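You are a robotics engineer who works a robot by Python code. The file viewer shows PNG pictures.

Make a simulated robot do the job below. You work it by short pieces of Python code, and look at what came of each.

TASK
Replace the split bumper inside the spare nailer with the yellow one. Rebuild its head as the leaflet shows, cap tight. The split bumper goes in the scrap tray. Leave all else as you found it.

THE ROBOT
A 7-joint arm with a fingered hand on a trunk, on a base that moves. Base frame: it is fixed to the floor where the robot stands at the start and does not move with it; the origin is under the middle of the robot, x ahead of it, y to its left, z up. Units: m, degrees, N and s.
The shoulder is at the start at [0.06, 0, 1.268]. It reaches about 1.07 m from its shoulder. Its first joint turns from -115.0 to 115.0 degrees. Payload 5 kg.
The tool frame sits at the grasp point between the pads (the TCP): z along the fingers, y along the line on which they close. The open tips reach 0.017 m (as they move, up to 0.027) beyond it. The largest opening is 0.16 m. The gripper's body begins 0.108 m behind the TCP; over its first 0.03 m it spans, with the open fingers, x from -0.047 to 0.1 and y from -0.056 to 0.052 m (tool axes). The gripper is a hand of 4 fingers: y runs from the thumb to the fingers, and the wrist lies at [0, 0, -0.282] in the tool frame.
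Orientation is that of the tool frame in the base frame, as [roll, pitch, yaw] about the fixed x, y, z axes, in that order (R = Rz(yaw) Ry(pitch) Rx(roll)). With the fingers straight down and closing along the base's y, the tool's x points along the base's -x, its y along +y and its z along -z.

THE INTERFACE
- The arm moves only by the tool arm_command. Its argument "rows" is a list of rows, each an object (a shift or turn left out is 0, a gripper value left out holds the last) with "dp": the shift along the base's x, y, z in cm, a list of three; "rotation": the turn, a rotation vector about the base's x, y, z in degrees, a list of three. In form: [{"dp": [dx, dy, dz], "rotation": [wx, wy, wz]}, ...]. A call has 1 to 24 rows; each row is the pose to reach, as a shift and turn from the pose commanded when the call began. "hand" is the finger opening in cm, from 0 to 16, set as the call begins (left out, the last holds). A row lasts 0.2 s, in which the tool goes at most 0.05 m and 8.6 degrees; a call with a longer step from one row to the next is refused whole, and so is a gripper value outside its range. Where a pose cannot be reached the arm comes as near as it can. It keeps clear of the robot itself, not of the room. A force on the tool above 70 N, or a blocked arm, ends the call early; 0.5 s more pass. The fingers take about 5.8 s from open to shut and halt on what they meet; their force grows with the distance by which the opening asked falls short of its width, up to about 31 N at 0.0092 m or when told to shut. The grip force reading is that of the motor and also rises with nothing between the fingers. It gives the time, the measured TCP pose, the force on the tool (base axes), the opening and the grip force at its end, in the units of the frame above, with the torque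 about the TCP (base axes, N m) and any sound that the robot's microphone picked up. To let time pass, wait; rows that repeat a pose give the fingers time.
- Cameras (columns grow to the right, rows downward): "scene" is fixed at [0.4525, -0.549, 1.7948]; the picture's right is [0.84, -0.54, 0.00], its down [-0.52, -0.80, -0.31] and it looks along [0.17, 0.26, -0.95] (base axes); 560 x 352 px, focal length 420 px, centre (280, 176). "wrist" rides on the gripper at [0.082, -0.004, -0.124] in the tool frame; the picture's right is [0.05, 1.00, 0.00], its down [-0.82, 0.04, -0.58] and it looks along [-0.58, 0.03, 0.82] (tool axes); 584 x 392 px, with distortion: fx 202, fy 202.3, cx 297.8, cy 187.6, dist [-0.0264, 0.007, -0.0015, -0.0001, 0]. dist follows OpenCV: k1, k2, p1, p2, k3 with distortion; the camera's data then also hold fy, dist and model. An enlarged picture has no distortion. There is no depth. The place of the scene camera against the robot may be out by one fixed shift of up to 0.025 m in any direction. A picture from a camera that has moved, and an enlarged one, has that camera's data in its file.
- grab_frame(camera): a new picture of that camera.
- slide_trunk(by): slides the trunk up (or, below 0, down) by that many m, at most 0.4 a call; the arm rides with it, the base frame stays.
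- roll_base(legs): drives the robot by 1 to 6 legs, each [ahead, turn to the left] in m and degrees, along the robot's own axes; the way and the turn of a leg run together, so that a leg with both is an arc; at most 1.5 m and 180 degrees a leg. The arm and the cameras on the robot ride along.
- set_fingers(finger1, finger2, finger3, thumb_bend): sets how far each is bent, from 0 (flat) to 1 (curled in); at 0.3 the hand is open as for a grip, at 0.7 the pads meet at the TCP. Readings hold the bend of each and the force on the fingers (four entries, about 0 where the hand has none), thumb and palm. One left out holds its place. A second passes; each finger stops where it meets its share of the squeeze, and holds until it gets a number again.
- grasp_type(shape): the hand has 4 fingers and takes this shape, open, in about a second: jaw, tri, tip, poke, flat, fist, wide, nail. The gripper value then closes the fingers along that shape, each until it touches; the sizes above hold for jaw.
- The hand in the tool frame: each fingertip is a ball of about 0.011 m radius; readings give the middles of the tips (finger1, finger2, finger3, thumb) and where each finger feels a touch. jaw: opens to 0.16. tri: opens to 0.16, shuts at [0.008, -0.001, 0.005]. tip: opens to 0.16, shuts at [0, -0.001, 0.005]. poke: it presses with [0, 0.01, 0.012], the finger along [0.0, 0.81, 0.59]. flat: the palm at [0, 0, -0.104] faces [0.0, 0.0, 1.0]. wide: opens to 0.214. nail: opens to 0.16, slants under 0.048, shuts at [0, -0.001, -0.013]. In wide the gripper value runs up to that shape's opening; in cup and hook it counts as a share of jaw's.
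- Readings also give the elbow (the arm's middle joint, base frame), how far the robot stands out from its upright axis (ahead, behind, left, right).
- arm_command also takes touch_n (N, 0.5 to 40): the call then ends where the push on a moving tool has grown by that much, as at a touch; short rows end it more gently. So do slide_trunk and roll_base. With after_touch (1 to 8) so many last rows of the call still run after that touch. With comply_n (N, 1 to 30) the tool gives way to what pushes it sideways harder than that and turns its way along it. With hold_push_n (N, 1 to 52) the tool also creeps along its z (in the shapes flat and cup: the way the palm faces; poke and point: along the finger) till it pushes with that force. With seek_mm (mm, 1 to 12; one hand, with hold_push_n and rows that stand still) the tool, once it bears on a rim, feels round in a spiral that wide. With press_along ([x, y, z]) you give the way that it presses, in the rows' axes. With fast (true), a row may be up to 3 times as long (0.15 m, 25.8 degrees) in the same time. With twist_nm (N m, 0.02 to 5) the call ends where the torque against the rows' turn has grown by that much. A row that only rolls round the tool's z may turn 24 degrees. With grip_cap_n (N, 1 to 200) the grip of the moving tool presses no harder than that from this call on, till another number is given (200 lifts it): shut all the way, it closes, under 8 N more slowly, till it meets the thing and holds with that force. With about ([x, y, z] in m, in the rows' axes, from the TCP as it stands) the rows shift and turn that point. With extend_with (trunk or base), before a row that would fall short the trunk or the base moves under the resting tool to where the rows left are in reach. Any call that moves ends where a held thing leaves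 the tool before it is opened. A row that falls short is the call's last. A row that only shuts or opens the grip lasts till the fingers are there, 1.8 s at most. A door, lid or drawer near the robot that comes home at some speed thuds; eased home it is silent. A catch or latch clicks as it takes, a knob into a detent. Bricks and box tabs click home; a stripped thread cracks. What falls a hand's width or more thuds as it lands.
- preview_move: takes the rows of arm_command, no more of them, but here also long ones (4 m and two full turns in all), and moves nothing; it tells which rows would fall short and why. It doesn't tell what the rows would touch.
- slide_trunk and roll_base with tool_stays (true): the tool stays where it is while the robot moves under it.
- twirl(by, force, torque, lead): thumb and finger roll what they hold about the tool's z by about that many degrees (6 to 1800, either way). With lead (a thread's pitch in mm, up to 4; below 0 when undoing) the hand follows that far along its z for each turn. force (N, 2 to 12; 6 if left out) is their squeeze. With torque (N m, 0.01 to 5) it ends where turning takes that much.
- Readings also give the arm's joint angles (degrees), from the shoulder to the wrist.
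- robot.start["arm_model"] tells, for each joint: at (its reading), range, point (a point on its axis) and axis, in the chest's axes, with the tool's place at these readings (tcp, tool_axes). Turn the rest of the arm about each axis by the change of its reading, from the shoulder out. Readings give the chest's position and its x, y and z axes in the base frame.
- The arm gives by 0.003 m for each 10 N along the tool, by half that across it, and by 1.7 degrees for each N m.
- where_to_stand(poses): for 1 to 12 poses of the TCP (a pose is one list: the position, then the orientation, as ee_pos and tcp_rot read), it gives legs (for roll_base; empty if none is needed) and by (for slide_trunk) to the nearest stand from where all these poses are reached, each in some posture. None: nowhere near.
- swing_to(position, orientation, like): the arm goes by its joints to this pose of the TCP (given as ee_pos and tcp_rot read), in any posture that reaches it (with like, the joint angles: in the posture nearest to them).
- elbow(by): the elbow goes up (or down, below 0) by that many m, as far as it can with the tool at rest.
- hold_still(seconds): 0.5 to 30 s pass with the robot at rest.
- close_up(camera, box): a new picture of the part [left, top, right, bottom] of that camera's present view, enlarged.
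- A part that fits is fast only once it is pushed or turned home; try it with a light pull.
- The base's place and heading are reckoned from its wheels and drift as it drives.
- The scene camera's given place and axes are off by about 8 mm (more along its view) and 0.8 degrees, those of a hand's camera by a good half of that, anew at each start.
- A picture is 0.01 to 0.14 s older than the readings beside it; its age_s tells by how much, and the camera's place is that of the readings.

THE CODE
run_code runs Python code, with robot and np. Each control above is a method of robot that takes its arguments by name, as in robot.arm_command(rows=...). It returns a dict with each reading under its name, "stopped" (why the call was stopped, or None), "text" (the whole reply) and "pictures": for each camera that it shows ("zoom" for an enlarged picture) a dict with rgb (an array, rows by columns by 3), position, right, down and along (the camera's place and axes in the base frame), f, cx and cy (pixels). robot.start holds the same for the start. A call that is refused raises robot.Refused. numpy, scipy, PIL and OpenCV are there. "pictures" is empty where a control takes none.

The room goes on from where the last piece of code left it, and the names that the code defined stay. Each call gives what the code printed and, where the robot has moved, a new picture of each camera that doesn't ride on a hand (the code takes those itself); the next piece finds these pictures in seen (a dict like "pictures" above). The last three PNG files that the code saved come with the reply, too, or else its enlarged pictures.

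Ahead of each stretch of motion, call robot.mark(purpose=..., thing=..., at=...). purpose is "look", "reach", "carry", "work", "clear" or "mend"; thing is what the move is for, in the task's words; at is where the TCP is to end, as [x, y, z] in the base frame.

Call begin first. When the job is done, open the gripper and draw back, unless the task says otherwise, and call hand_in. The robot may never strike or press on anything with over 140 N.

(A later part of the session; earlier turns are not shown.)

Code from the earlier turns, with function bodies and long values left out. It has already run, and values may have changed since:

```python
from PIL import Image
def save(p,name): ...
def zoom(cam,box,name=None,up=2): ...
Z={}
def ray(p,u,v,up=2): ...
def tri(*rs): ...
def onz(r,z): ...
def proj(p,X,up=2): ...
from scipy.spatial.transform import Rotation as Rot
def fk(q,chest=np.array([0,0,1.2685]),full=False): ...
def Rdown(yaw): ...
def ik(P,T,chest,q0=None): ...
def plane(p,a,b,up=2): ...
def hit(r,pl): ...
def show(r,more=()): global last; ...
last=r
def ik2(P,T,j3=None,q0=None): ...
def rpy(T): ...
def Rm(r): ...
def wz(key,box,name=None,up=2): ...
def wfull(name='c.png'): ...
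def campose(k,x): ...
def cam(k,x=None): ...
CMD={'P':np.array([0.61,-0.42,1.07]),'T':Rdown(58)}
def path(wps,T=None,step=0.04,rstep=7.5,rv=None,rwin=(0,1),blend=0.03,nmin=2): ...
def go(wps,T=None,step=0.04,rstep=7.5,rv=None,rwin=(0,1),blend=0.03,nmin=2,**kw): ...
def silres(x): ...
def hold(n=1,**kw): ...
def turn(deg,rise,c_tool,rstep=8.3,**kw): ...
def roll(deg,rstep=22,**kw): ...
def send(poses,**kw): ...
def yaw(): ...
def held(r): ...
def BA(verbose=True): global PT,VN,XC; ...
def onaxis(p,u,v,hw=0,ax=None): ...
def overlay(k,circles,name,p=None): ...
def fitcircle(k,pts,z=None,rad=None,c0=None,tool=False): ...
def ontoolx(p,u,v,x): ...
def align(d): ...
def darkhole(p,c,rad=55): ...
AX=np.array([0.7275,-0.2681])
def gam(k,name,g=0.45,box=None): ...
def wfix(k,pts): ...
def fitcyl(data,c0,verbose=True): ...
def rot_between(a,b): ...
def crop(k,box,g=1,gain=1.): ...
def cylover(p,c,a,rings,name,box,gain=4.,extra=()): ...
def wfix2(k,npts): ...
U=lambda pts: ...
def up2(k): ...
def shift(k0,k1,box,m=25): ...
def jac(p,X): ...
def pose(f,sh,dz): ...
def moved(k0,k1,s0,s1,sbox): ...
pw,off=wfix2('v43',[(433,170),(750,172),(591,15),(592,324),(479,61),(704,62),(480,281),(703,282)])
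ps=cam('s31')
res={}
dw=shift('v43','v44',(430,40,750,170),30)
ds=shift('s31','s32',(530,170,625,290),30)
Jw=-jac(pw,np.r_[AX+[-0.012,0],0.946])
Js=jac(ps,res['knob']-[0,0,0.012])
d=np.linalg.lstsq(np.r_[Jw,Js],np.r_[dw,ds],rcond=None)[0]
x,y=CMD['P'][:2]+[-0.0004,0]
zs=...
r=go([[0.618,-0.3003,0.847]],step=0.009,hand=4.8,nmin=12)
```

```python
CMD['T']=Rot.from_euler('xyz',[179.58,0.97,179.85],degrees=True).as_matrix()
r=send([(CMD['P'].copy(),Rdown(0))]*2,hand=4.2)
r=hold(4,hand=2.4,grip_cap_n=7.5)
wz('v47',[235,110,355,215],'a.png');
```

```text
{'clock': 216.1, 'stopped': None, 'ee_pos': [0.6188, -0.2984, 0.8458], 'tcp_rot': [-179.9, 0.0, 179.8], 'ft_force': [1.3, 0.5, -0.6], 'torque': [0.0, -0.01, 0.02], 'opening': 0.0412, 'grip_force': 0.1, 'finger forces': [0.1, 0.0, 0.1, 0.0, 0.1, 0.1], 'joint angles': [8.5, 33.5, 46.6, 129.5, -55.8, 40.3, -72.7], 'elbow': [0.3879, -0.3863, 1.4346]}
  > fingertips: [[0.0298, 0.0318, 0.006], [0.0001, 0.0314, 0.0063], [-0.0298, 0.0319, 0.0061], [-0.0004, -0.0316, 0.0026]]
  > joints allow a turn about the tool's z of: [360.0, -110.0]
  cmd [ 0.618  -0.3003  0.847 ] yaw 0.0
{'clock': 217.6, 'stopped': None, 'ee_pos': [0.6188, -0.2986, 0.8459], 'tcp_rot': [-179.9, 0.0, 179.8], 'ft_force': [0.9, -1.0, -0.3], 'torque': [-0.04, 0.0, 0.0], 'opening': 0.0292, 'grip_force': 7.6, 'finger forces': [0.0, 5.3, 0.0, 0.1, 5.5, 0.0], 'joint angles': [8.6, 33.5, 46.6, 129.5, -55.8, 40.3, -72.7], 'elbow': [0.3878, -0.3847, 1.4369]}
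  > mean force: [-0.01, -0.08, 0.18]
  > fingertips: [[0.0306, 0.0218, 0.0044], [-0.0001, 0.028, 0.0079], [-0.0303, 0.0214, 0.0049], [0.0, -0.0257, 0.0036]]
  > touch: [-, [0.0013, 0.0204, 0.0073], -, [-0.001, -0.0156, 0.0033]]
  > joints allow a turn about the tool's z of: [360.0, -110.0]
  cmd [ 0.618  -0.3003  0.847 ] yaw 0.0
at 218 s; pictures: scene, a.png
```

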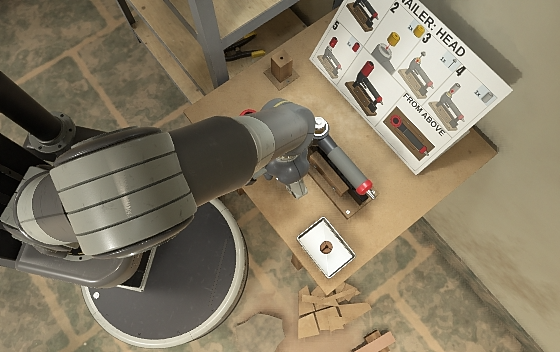

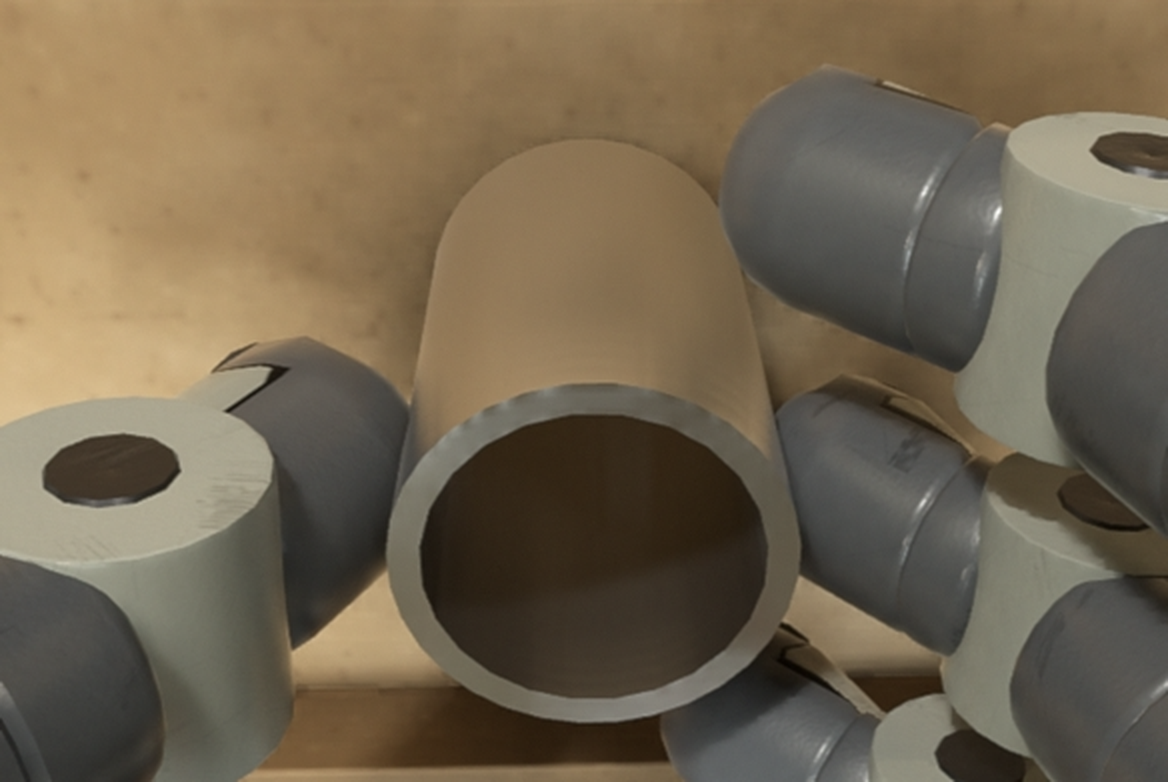

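```python
robot.mark(purpose='carry',thing='sleeve (cylinder) of the nailer head',at=[*AX,0.984])
r=go([[0.618,-0.3003,1.05],[0.7262,-0.2697,1.05],[0.7262,-0.2697,1.031]],step=0.028,blend=0.05)
wz('v48',[235,110,355,215],'a.png');Z['s35']=zoom('scene',[272,90,365,149],'c.png')
```

```text
{'clock': 220.7, 'stopped': None, 'ee_pos': [0.7275, -0.2693, 1.03], 'tcp_rot': [-179.8, -0.1, 179.8], 'ft_force': [-0.6, -0.6, -0.4], 'torque': [0.01, 0.01, 0.01], 'opening': 0.029, 'grip_force': 7.6, 'finger forces': [0.0, 5.4, 0.1, 0.1, 5.4, 0.1], 'joint angles': [8.0, 28.3, 59.5, 104.5, -48.4, 74.4, -94.1], 'elbow': [0.3719, -0.3538, 1.4608]}
  > fingertips: [[0.0306, 0.0218, 0.0044], [-0.0001, 0.028, 0.0079], [-0.0304, 0.0208, 0.0047], [0.0, -0.0257, 0.0036]]
  > touch: [-, [0.0004, 0.0196, 0.007], -, [-0.0009, -0.016, 0.0037]]
  > joints allow a turn about the tool's z of: [290.0, -90.0]
  cmd [ 0.7262 -0.2697  1.031 ] yaw 0.0
at 221 s; pictures: scene, a.png, c.png
```

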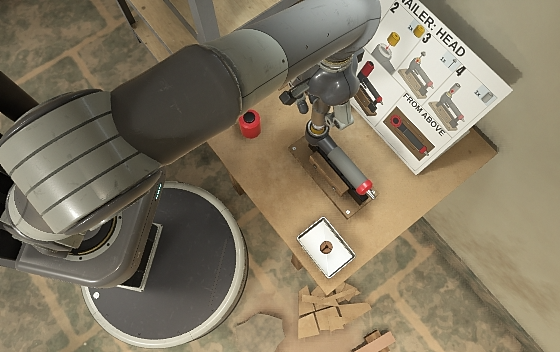

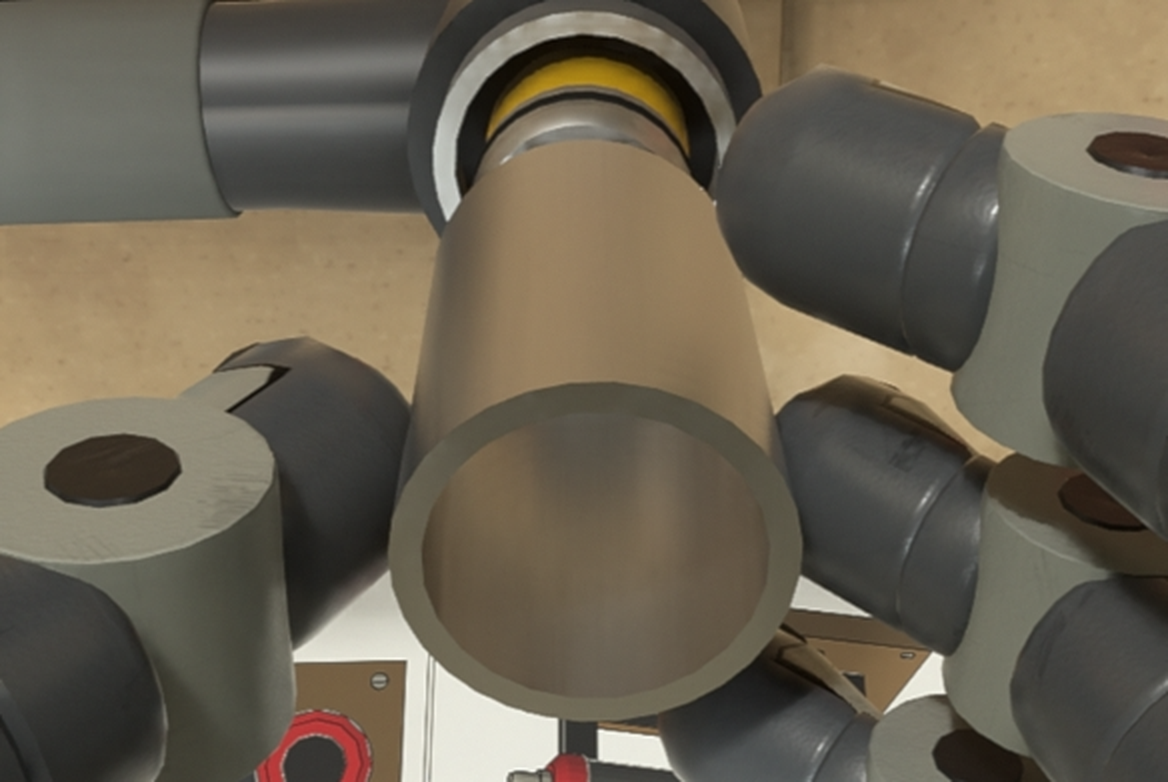

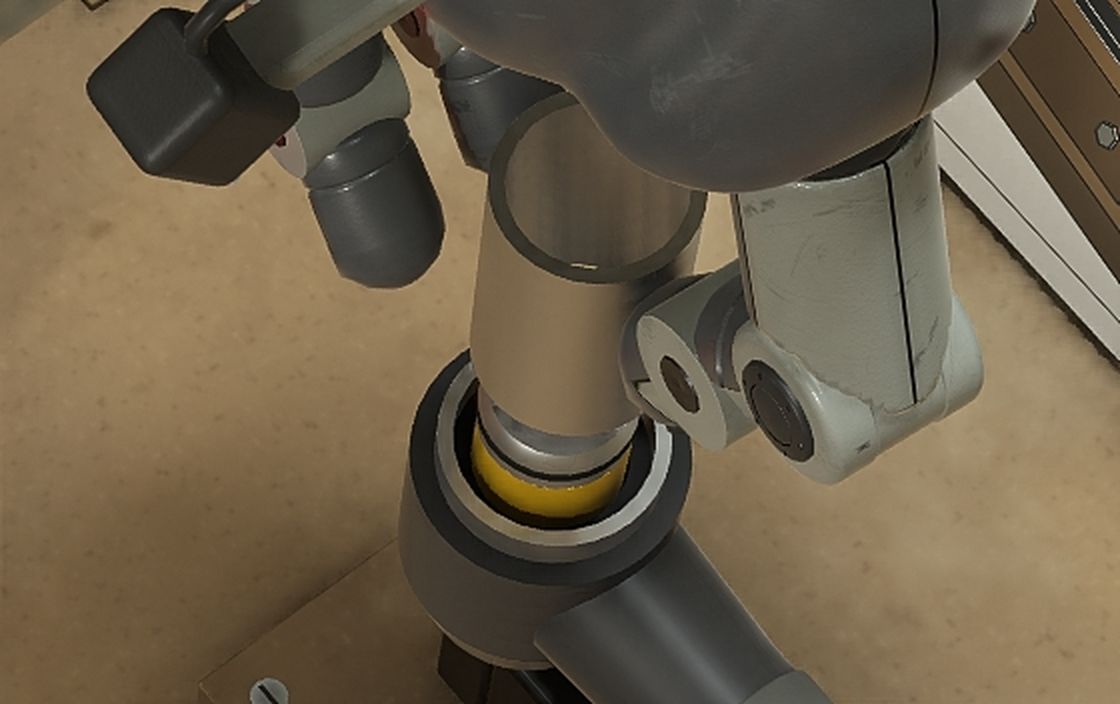

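```python
pw=wfix('v48',[(432,165),(587,11),(477,56),(697,56),(732,120),(440,215)]);ps=cam('s35')
c,a=fitcyl([(pw,0,0.0185,[(390,548),(804,552),(600,381),(595,720)]),(ps,0,0.0185,[(488,186),(597,284),(520,255),(675,256),(706,195),(530,107)]),
 (pw,0.06,0.0185,[(588,139),(500,166),(450,218),(675,168),(715,208)]),(ps,0.06,0.0185,[(470,345),(572,435),(500,407),(620,424),(480,383)])],[*AX,1.04])
print('bottom',c+a*0.06)
print('knob',onz(ray(cam('s34'),566.5,271),0.9745),' orig',onz(ray(cam('s7'),570,266),0.9745))
p45=wfix('v45',[(363,350),(767,355),(565,177),(380,278),(750,282),(440,213),(690,215)]);print('knob tri',tri(ray(p45,542,537),ray(cam('s34'),566.5,271)))
RS=[(0,0.0185),(0,0.0154),(0.06,0.0185)]
cylover(pw,c,a,RS,'a.png',(300,0,900,400),1.5,extra=[([*AX,0.942],0.0222),([0.7266,-0.2686,0.9545],0.015)]);cylover(ps,c,a,RS,'b.png',(380,150,780,560),1.5)
```

```text
neck r 0.022 off [0.0008 0.0001 0.    ]
ref [ 0.7273 -0.2655  1.0399] axis [ 0.017 -0.024 -1.   ] rms mm 0.28
bottom [ 0.72835495 -0.2669526   0.97992362]
knob [ 0.7265 -0.2682  0.9745]  orig [ 0.7276 -0.2677  0.9745]
neck r 0.0225 off [-0.0023  0.0012  0.    ]
knob tri (array([ 0.726 , -0.2688,  0.9755]), [0.0003, 0.0003])
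at 221 s; pictures: a.png, b.png
```

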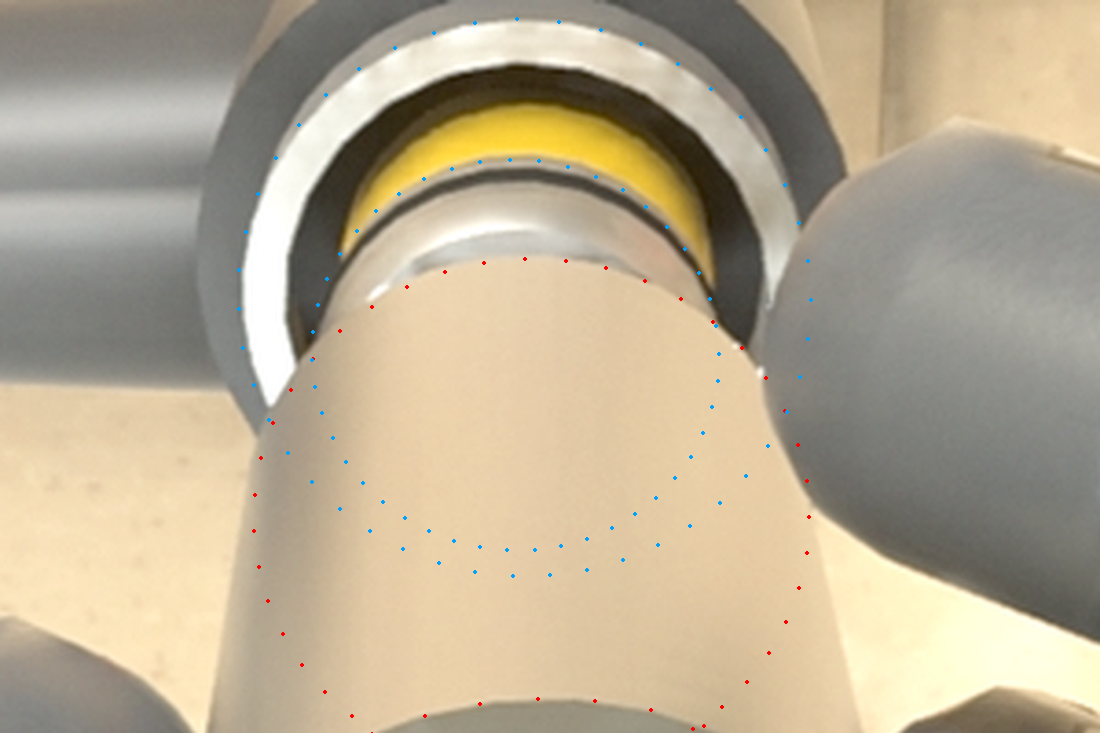

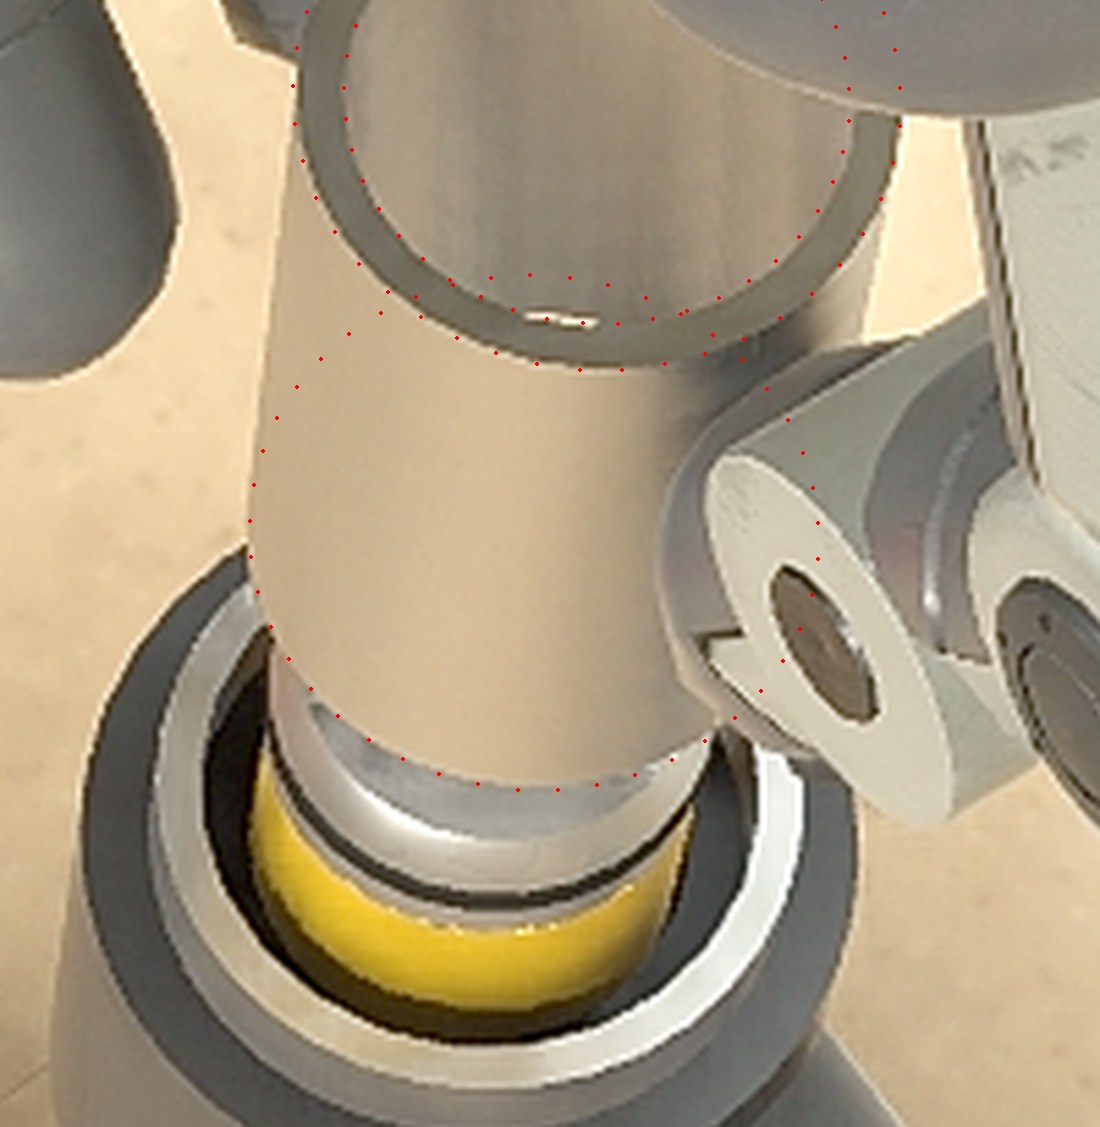

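```python
print(CMD, yaw())
print({k:v for k,v in last.items() if k not in ('pictures','text')})
wz('v49',[235,110,355,215],'v49.png')
Z['s36']=zoom('scene',[272,90,365,149],'s36.png')
```

```text
{'P': array([ 0.7262, -0.2697,  1.031 ]), 'T': array([[-1.,  0.,  0.],
       [ 0.,  1.,  0.],
       [ 0.,  0., -1.]])} 0.0
{'stopped': None, 'clock': 220.7, 'ee_pos': [0.7275, -0.2693, 1.03], 'tcp_rot': [-179.8, -0.1, 179.8], 'ft_force': [-0.6, -0.6, -0.4], 'torque': [0.01, 0.01, 0.01], 'opening': 0.029, 'grip_force': 7.6, 'shape': 'jaw', 'bend': [0.65, 0.61, 0.65, 0.63], 'finger forces': [0.0, 5.4, 0.1, 0.1, 5.4, 0.1], 'fingertips': [[0.0306, 0.0218, 0.0044], [-0.0001, 0.028, 0.0079], [-0.0304, 0.0208, 0.0047], [0.0, -0.0257, 0.0036]], 'touch': [None, [0.0004, 0.0196, 0.007], None, [-0.0009, -0.016, 0.0037]], 'joint angles': [8.0, 28.3, 59.5, 104.5, -48.4, 74.4, -94.1], 'elbow': [0.3719, -0.3538, 1.4608], "joints allow a turn about the tool's z of": [290.0, -90.0], 'trunk travel left (down, up)': [-0.738, 0.252], 'robot x, y, heading': [0.183, -0.168, -45.1], 'stands out': [0.524, 0.302, 0.4, 0.345], 'chest position': [0.1809, -0.1703, 1.1297], 'chest axes': [[0.7065, -0.7078, -0.0001], [0.7078, 0.7065, -0.0002], [0.0002, 0.0001, 1.0]]}
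at 221 s; pictures: v49.png, s36.png
```

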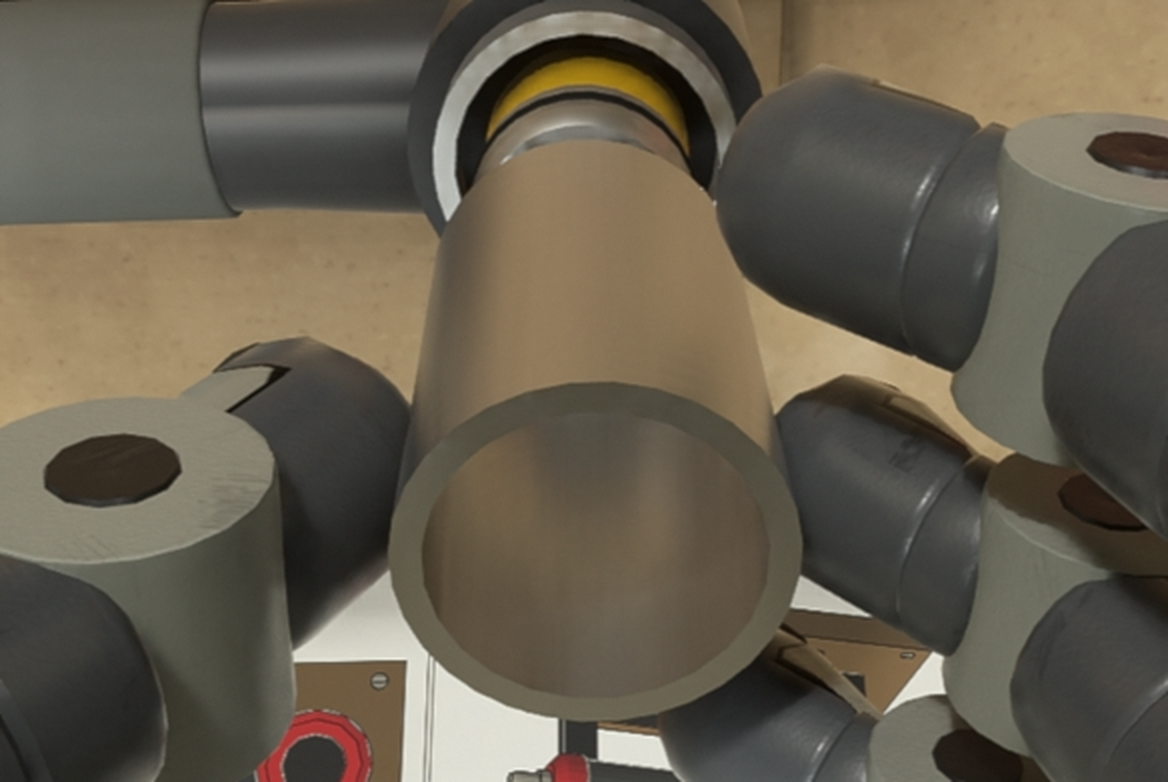

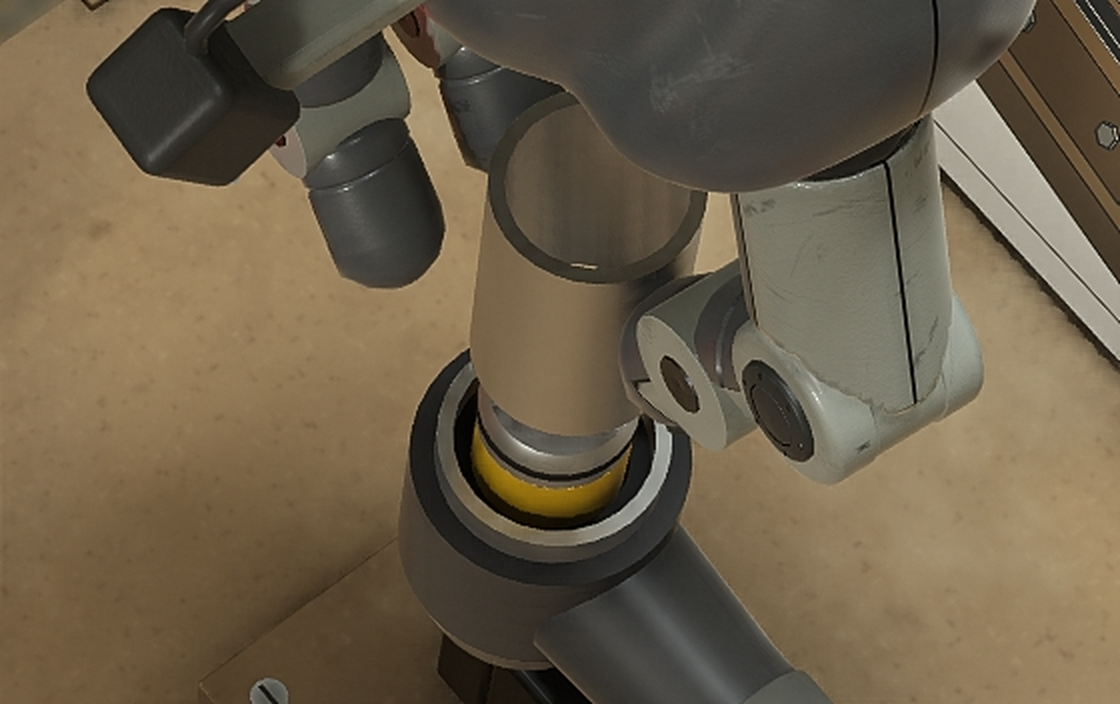

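```python
a_=np.array([0.017,-0.024,-1]);a_/=np.linalg.norm(a_)
Rs=rot_between(a_,np.array([0,0,-1.]))
print(Rs)
b=np.array([0.7284,-0.2670,0.980]);Pm=np.array([0.7275,-0.2693,1.030])
b2=Pm+Rs@(b-Pm)
d=np.array([0.7267,-0.2683])-b2[:2]
print(b2,d)
xy=CMD['P'][:2]+d+[0,0.0003]
Tn=Rs@CMD['T']
robot.mark(purpose='carry',thing='sleeve (cylinder) of the nailer head',at=[float(xy[0]),float(xy[1]),0.984])
P0=CMD['P'].copy()
Th=Rot.from_rotvec(Rot.from_matrix(Rs).as_rotvec()*0.5).as_matrix()@CMD['T']
ps=[(np.r_[(P0[:2]+xy)/2,1.028],Th),(np.r_[xy,1.024],Tn),(np.r_[xy,1.021],Tn),(np.r_[xy,1.019],Tn)]
r=send(ps,touch_n=2.5)
wz('v50',[235,110,355,215],'v50.png')
Z['s37']=zoom('scene',[272,90,365,149],'s37.png')
```

```text
[[ 0.99985559  0.00020387  0.01699265]
 [ 0.00020387  0.99971219 -0.02398963]
 [-0.01699265  0.02398963  0.99956778]]
[ 0.72755071 -0.265801    0.98006149] [-0.00085071 -0.002499  ]
{'clock': 221.8, 'stopped': None, 'ee_pos': [0.728, -0.2707, 1.0194], 'tcp_rot': [179.1, -0.9, 179.8], 'ft_force': [0.2, 0.2, -0.6], 'torque': [0.03, 0.03, -0.01], 'opening': 0.029, 'grip_force': 7.4, 'finger forces': [0.0, 5.3, 0.0, 0.0, 5.3, 0.1], 'joint angles': [7.9, 30.0, 58.8, 104.4, -48.3, 73.9, -94.5], 'elbow': [0.3796, -0.3621, 1.4543]}
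  > fingertips: [[0.0306, 0.0218, 0.0044], [-0.0001, 0.028, 0.0079], [-0.0304, 0.0208, 0.0047], [0.0, -0.0257, 0.0036]]
  > touch: [-, [0.0006, 0.0194, 0.0068], -, [-0.0005, -0.016, 0.0045]]
  > joints allow a turn about the tool's z of: [290.0, -80.0]
  cmd [ 0.7253 -0.2719  1.019 ] yaw 0.0
at 222 s; pictures: scene, v50.png, s37.png
```

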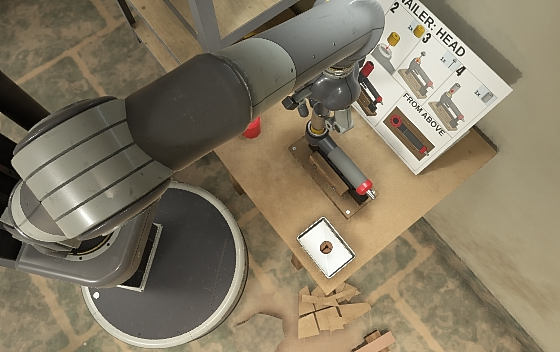

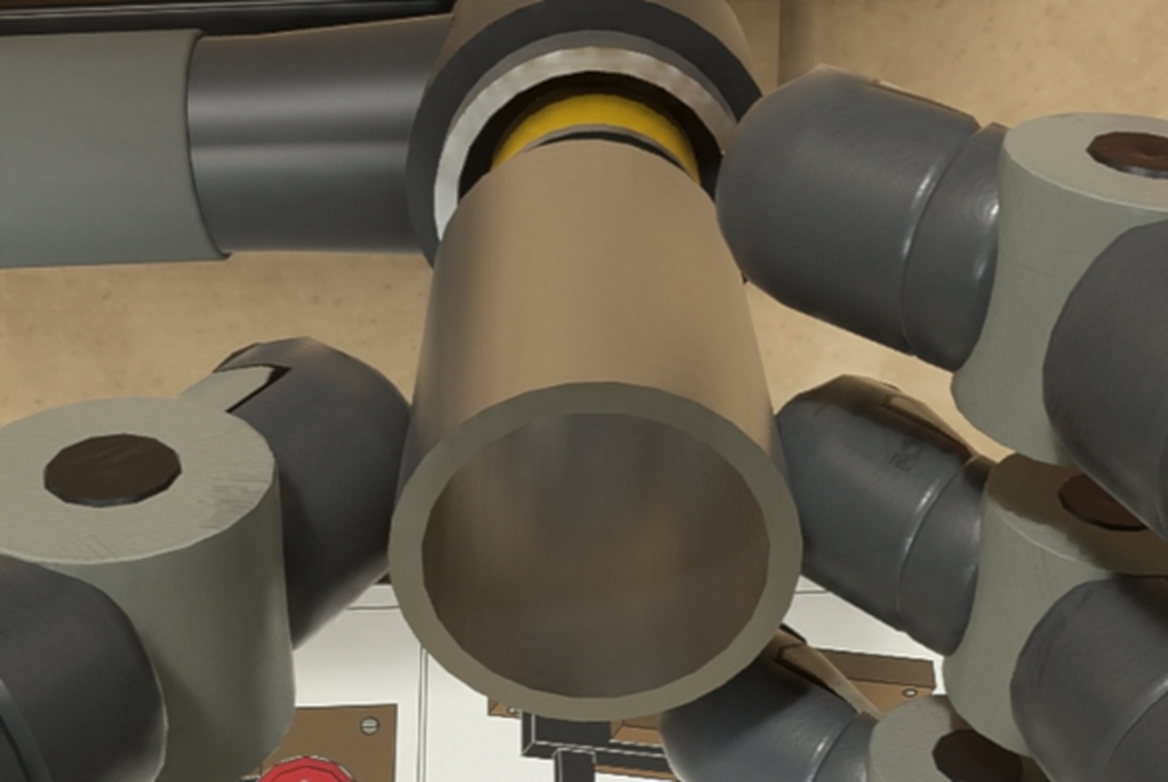

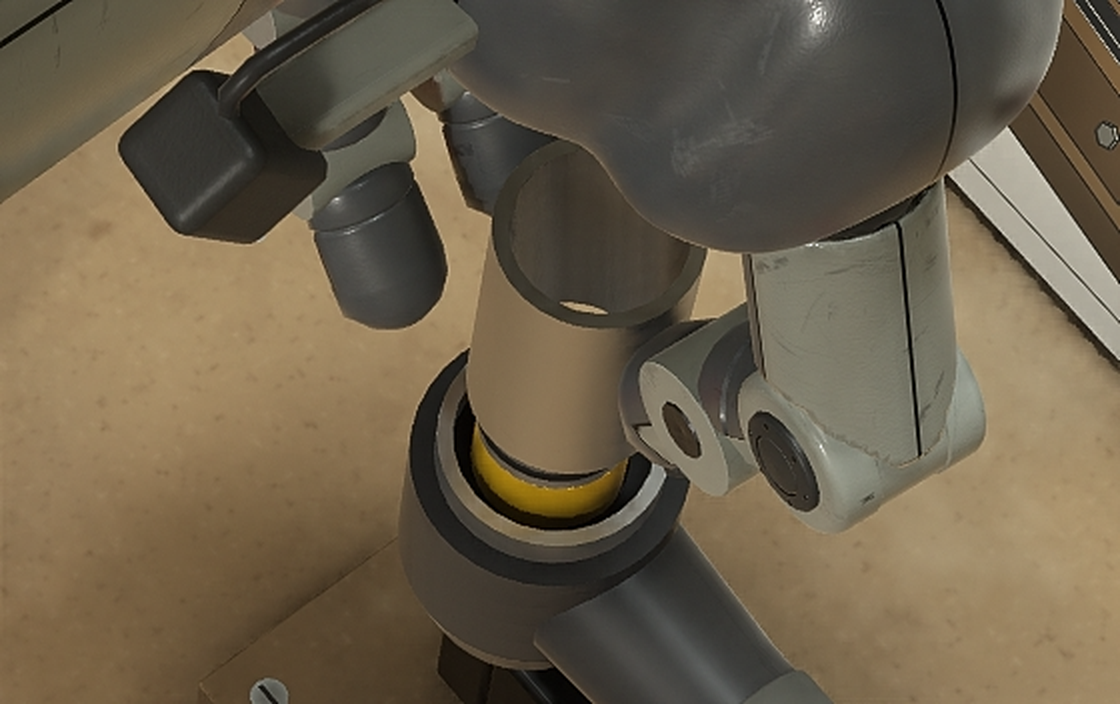

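```python
pw48=pw; c48=c.copy(); a48=a.copy()
C48=np.c_[pw48['right'],pw48['down'],pw48['along']]
c_cam=C48.T@(c48-pw48['position']); a_cam=C48.T@a48
def sleeve_from(pw):
    C=np.c_[pw['right'],pw['down'],pw['along']];return pw['position']+C@c_cam, C@a_cam
crop('v50',(400,0,800,270),0.7,1.5).resize((1200,810),Image.LANCZOS).save('a.png')
crop('v49',(400,0,800,270),0.7,1.5).resize((1200,810),Image.LANCZOS).save('b.png')
```

```text
at 222 s; pictures: a.png, b.png
```

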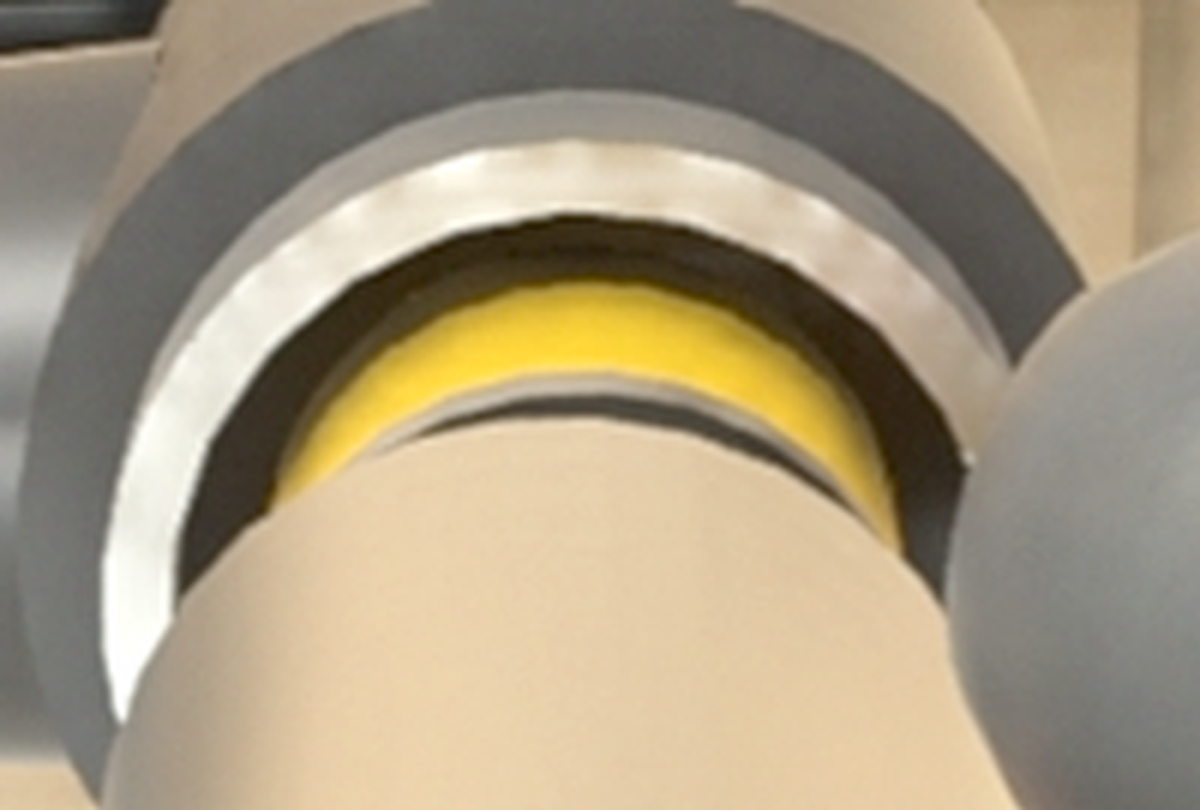

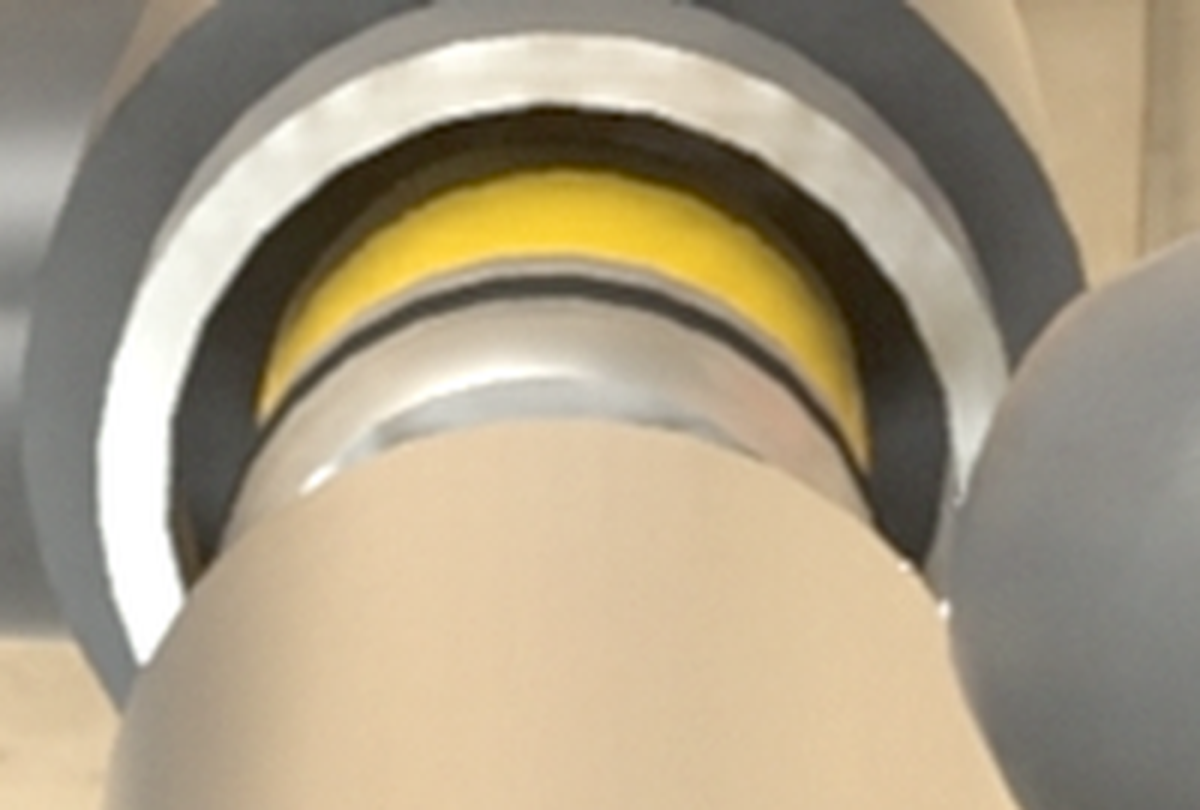

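```python
cv=lambda L:[(400+(u)/3-.5,(v)/3-.5) for u,v in L]
n50=cv([(103,580),(115,490),(143,410),(200,332),(300,232),(450,158),(590,138),(730,160),(850,218),(950,305),(1005,372),(110,690)])
n49=cv([(98,480),(108,375),(137,290),(200,198),(300,110),(430,50),(560,33),(700,55),(820,112),(920,195),(1003,365),(110,590)])
for k,n in (('v49',n49),('v50',n50)):
    p_=wfix(k,n);c_,a_=sleeve_from(p_);print(k,'top',c_.round(4),'axis',a_.round(3),'bottom',(c_+a_*0.06).round(4))
ps37=dict(Z['s37'])
for q in ('position','right','down','along'): pass
print(type(ps))
```

```text
neck r 0.022 off [0.001 0.    0.   ]
v49 top [ 0.7275 -0.2656  1.0399] axis [ 0.017 -0.024 -1.   ] bottom [ 0.7285 -0.2671  0.9799]
neck r 0.0222 off [-0.0013  0.0002  0.    ]
v50 top [ 0.7264 -0.2687  1.0306] axis [ 0.005 -0.004 -1.   ] bottom [ 0.7266 -0.269   0.9706]
<class 'list'>
at 222 s; pictures: none, as the robot has not moved
```

```python
x0,y0=CMD['P'][:2];Tn=CMD['T']
zs=[1.016,1.013,1.010,1.006,1.002,0.998,0.994,0.991,0.988,0.985,0.983,0.981,0.9795]
dx=np.interp(zs,[0.995,1.010],[0.0007,0.0]);dy=np.interp(zs,[0.995,1.016],[0.0005,0.0003])
r=send([(np.array([x0+i,y0+j,z]),Tn) for i,j,z in zip(dx,dy,zs)],touch_n=3)
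wz('v51',[235,110,355,215],'v51.png')
Z['s38']=zoom('scene',[272,98,365,157],'s38.png')
```

```text
{'clock': 224.4, 'stopped': "stopped in row 11: the force on the tool changed by as much as was asked; the commanded pose now lies on the row's line, as far along as the tool got", 'ee_pos': [0.727, -0.2695, 0.991], 'tcp_rot': [179.1, -0.9, 179.8], 'ft_force': [1.0, 0.6, -0.4], 'torque': [0.01, 0.01, 0.01], 'opening': 0.0276, 'grip_force': 7.1, 'finger forces': [0.1, 6.0, 0.0, 0.1, 5.8, 0.0], 'joint angles': [7.5, 32.9, 58.5, 106.2, -50.8, 70.6, -90.6], 'elbow': [0.3863, -0.3744, 1.4453]}
  > fingertips: [[0.0301, 0.0205, 0.0048], [-0.0001, 0.028, 0.0079], [-0.0304, 0.0208, 0.0047], [0.0, -0.0257, 0.0036]]
  > touch: [-, [0.0012, 0.0197, 0.007], -, [-0.0009, -0.0164, 0.004]]
  > joints allow a turn about the tool's z of: [290.0, -90.0]
  cmd [ 0.726  -0.2714  0.991 ] yaw 0.0
at 224 s; pictures: scene, v51.png, s38.png
```

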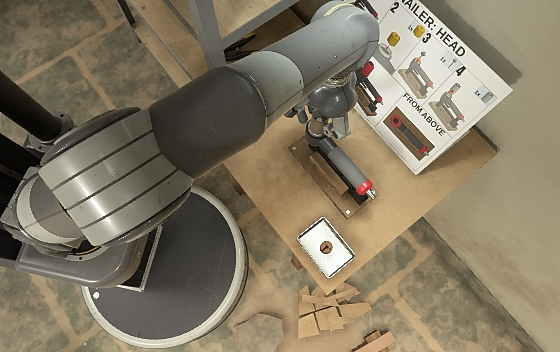

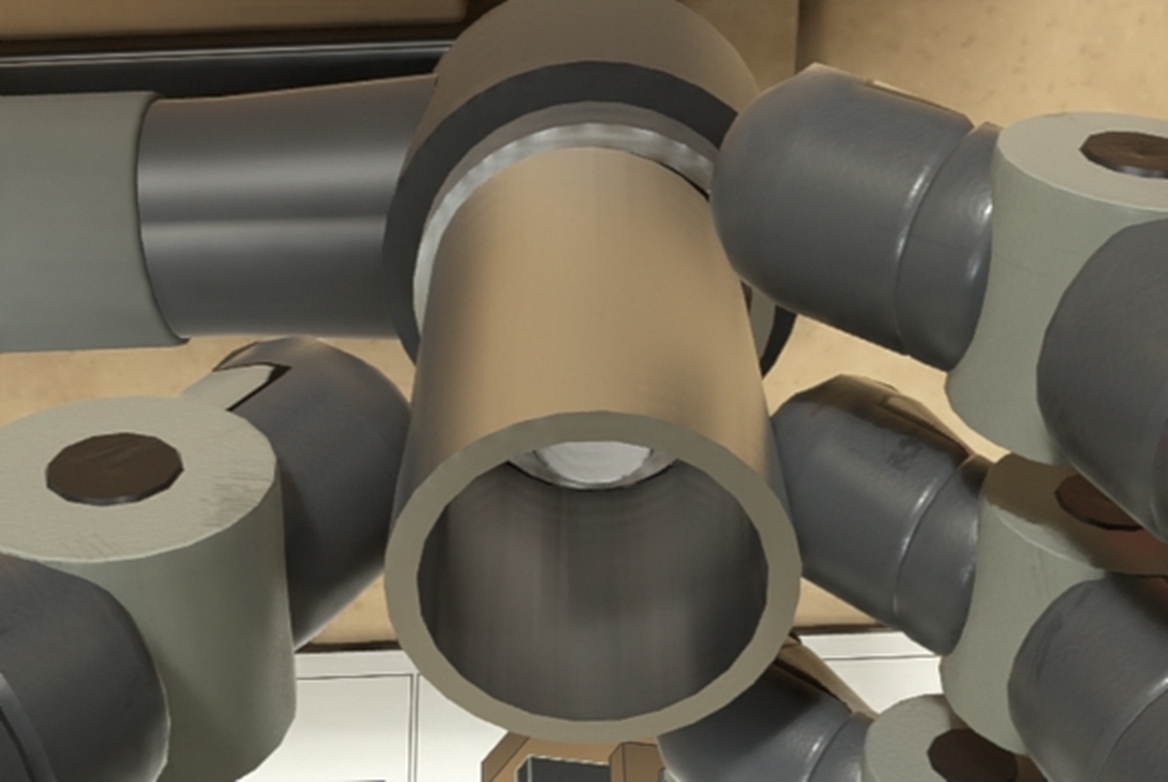

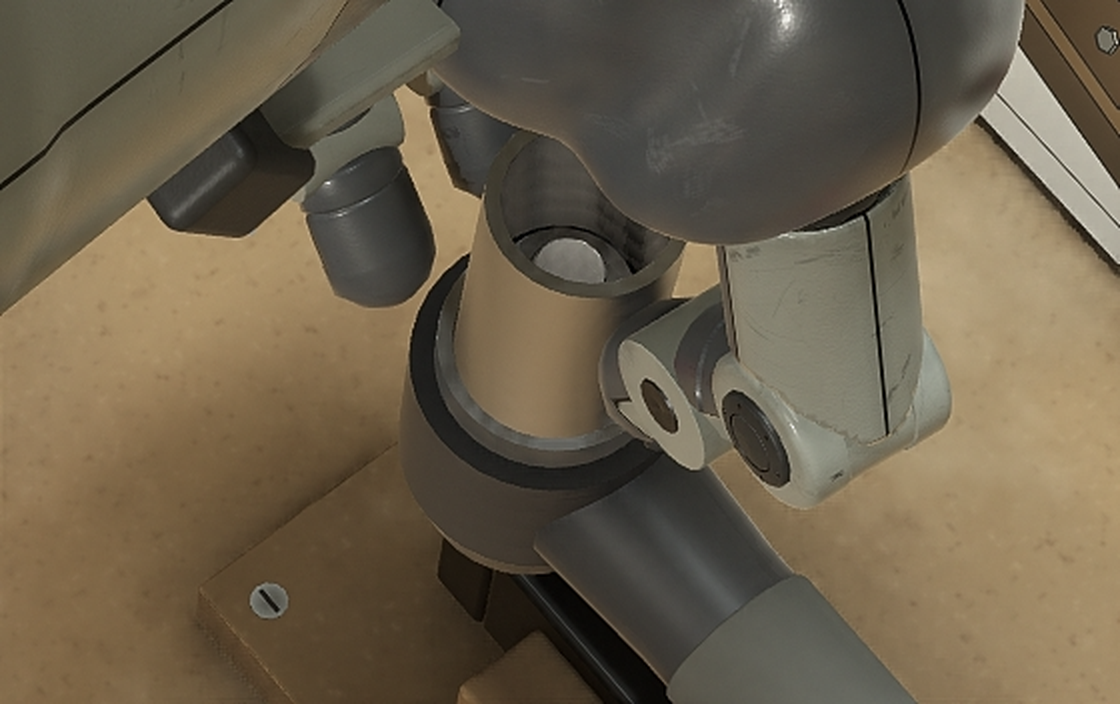

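```python
crop('v51',(380,50,820,400),0.7,1.5).resize((1320,1050),Image.LANCZOS).save('a.png')
crop('s38',(400,110,720,500),0.7,2.0).resize((960,1170),Image.LANCZOS).save('b.png')
wz('v52',[270,112,330,152],'v52.png')
```

```text
at 224 s; pictures: a.png, b.png, v52.png
```

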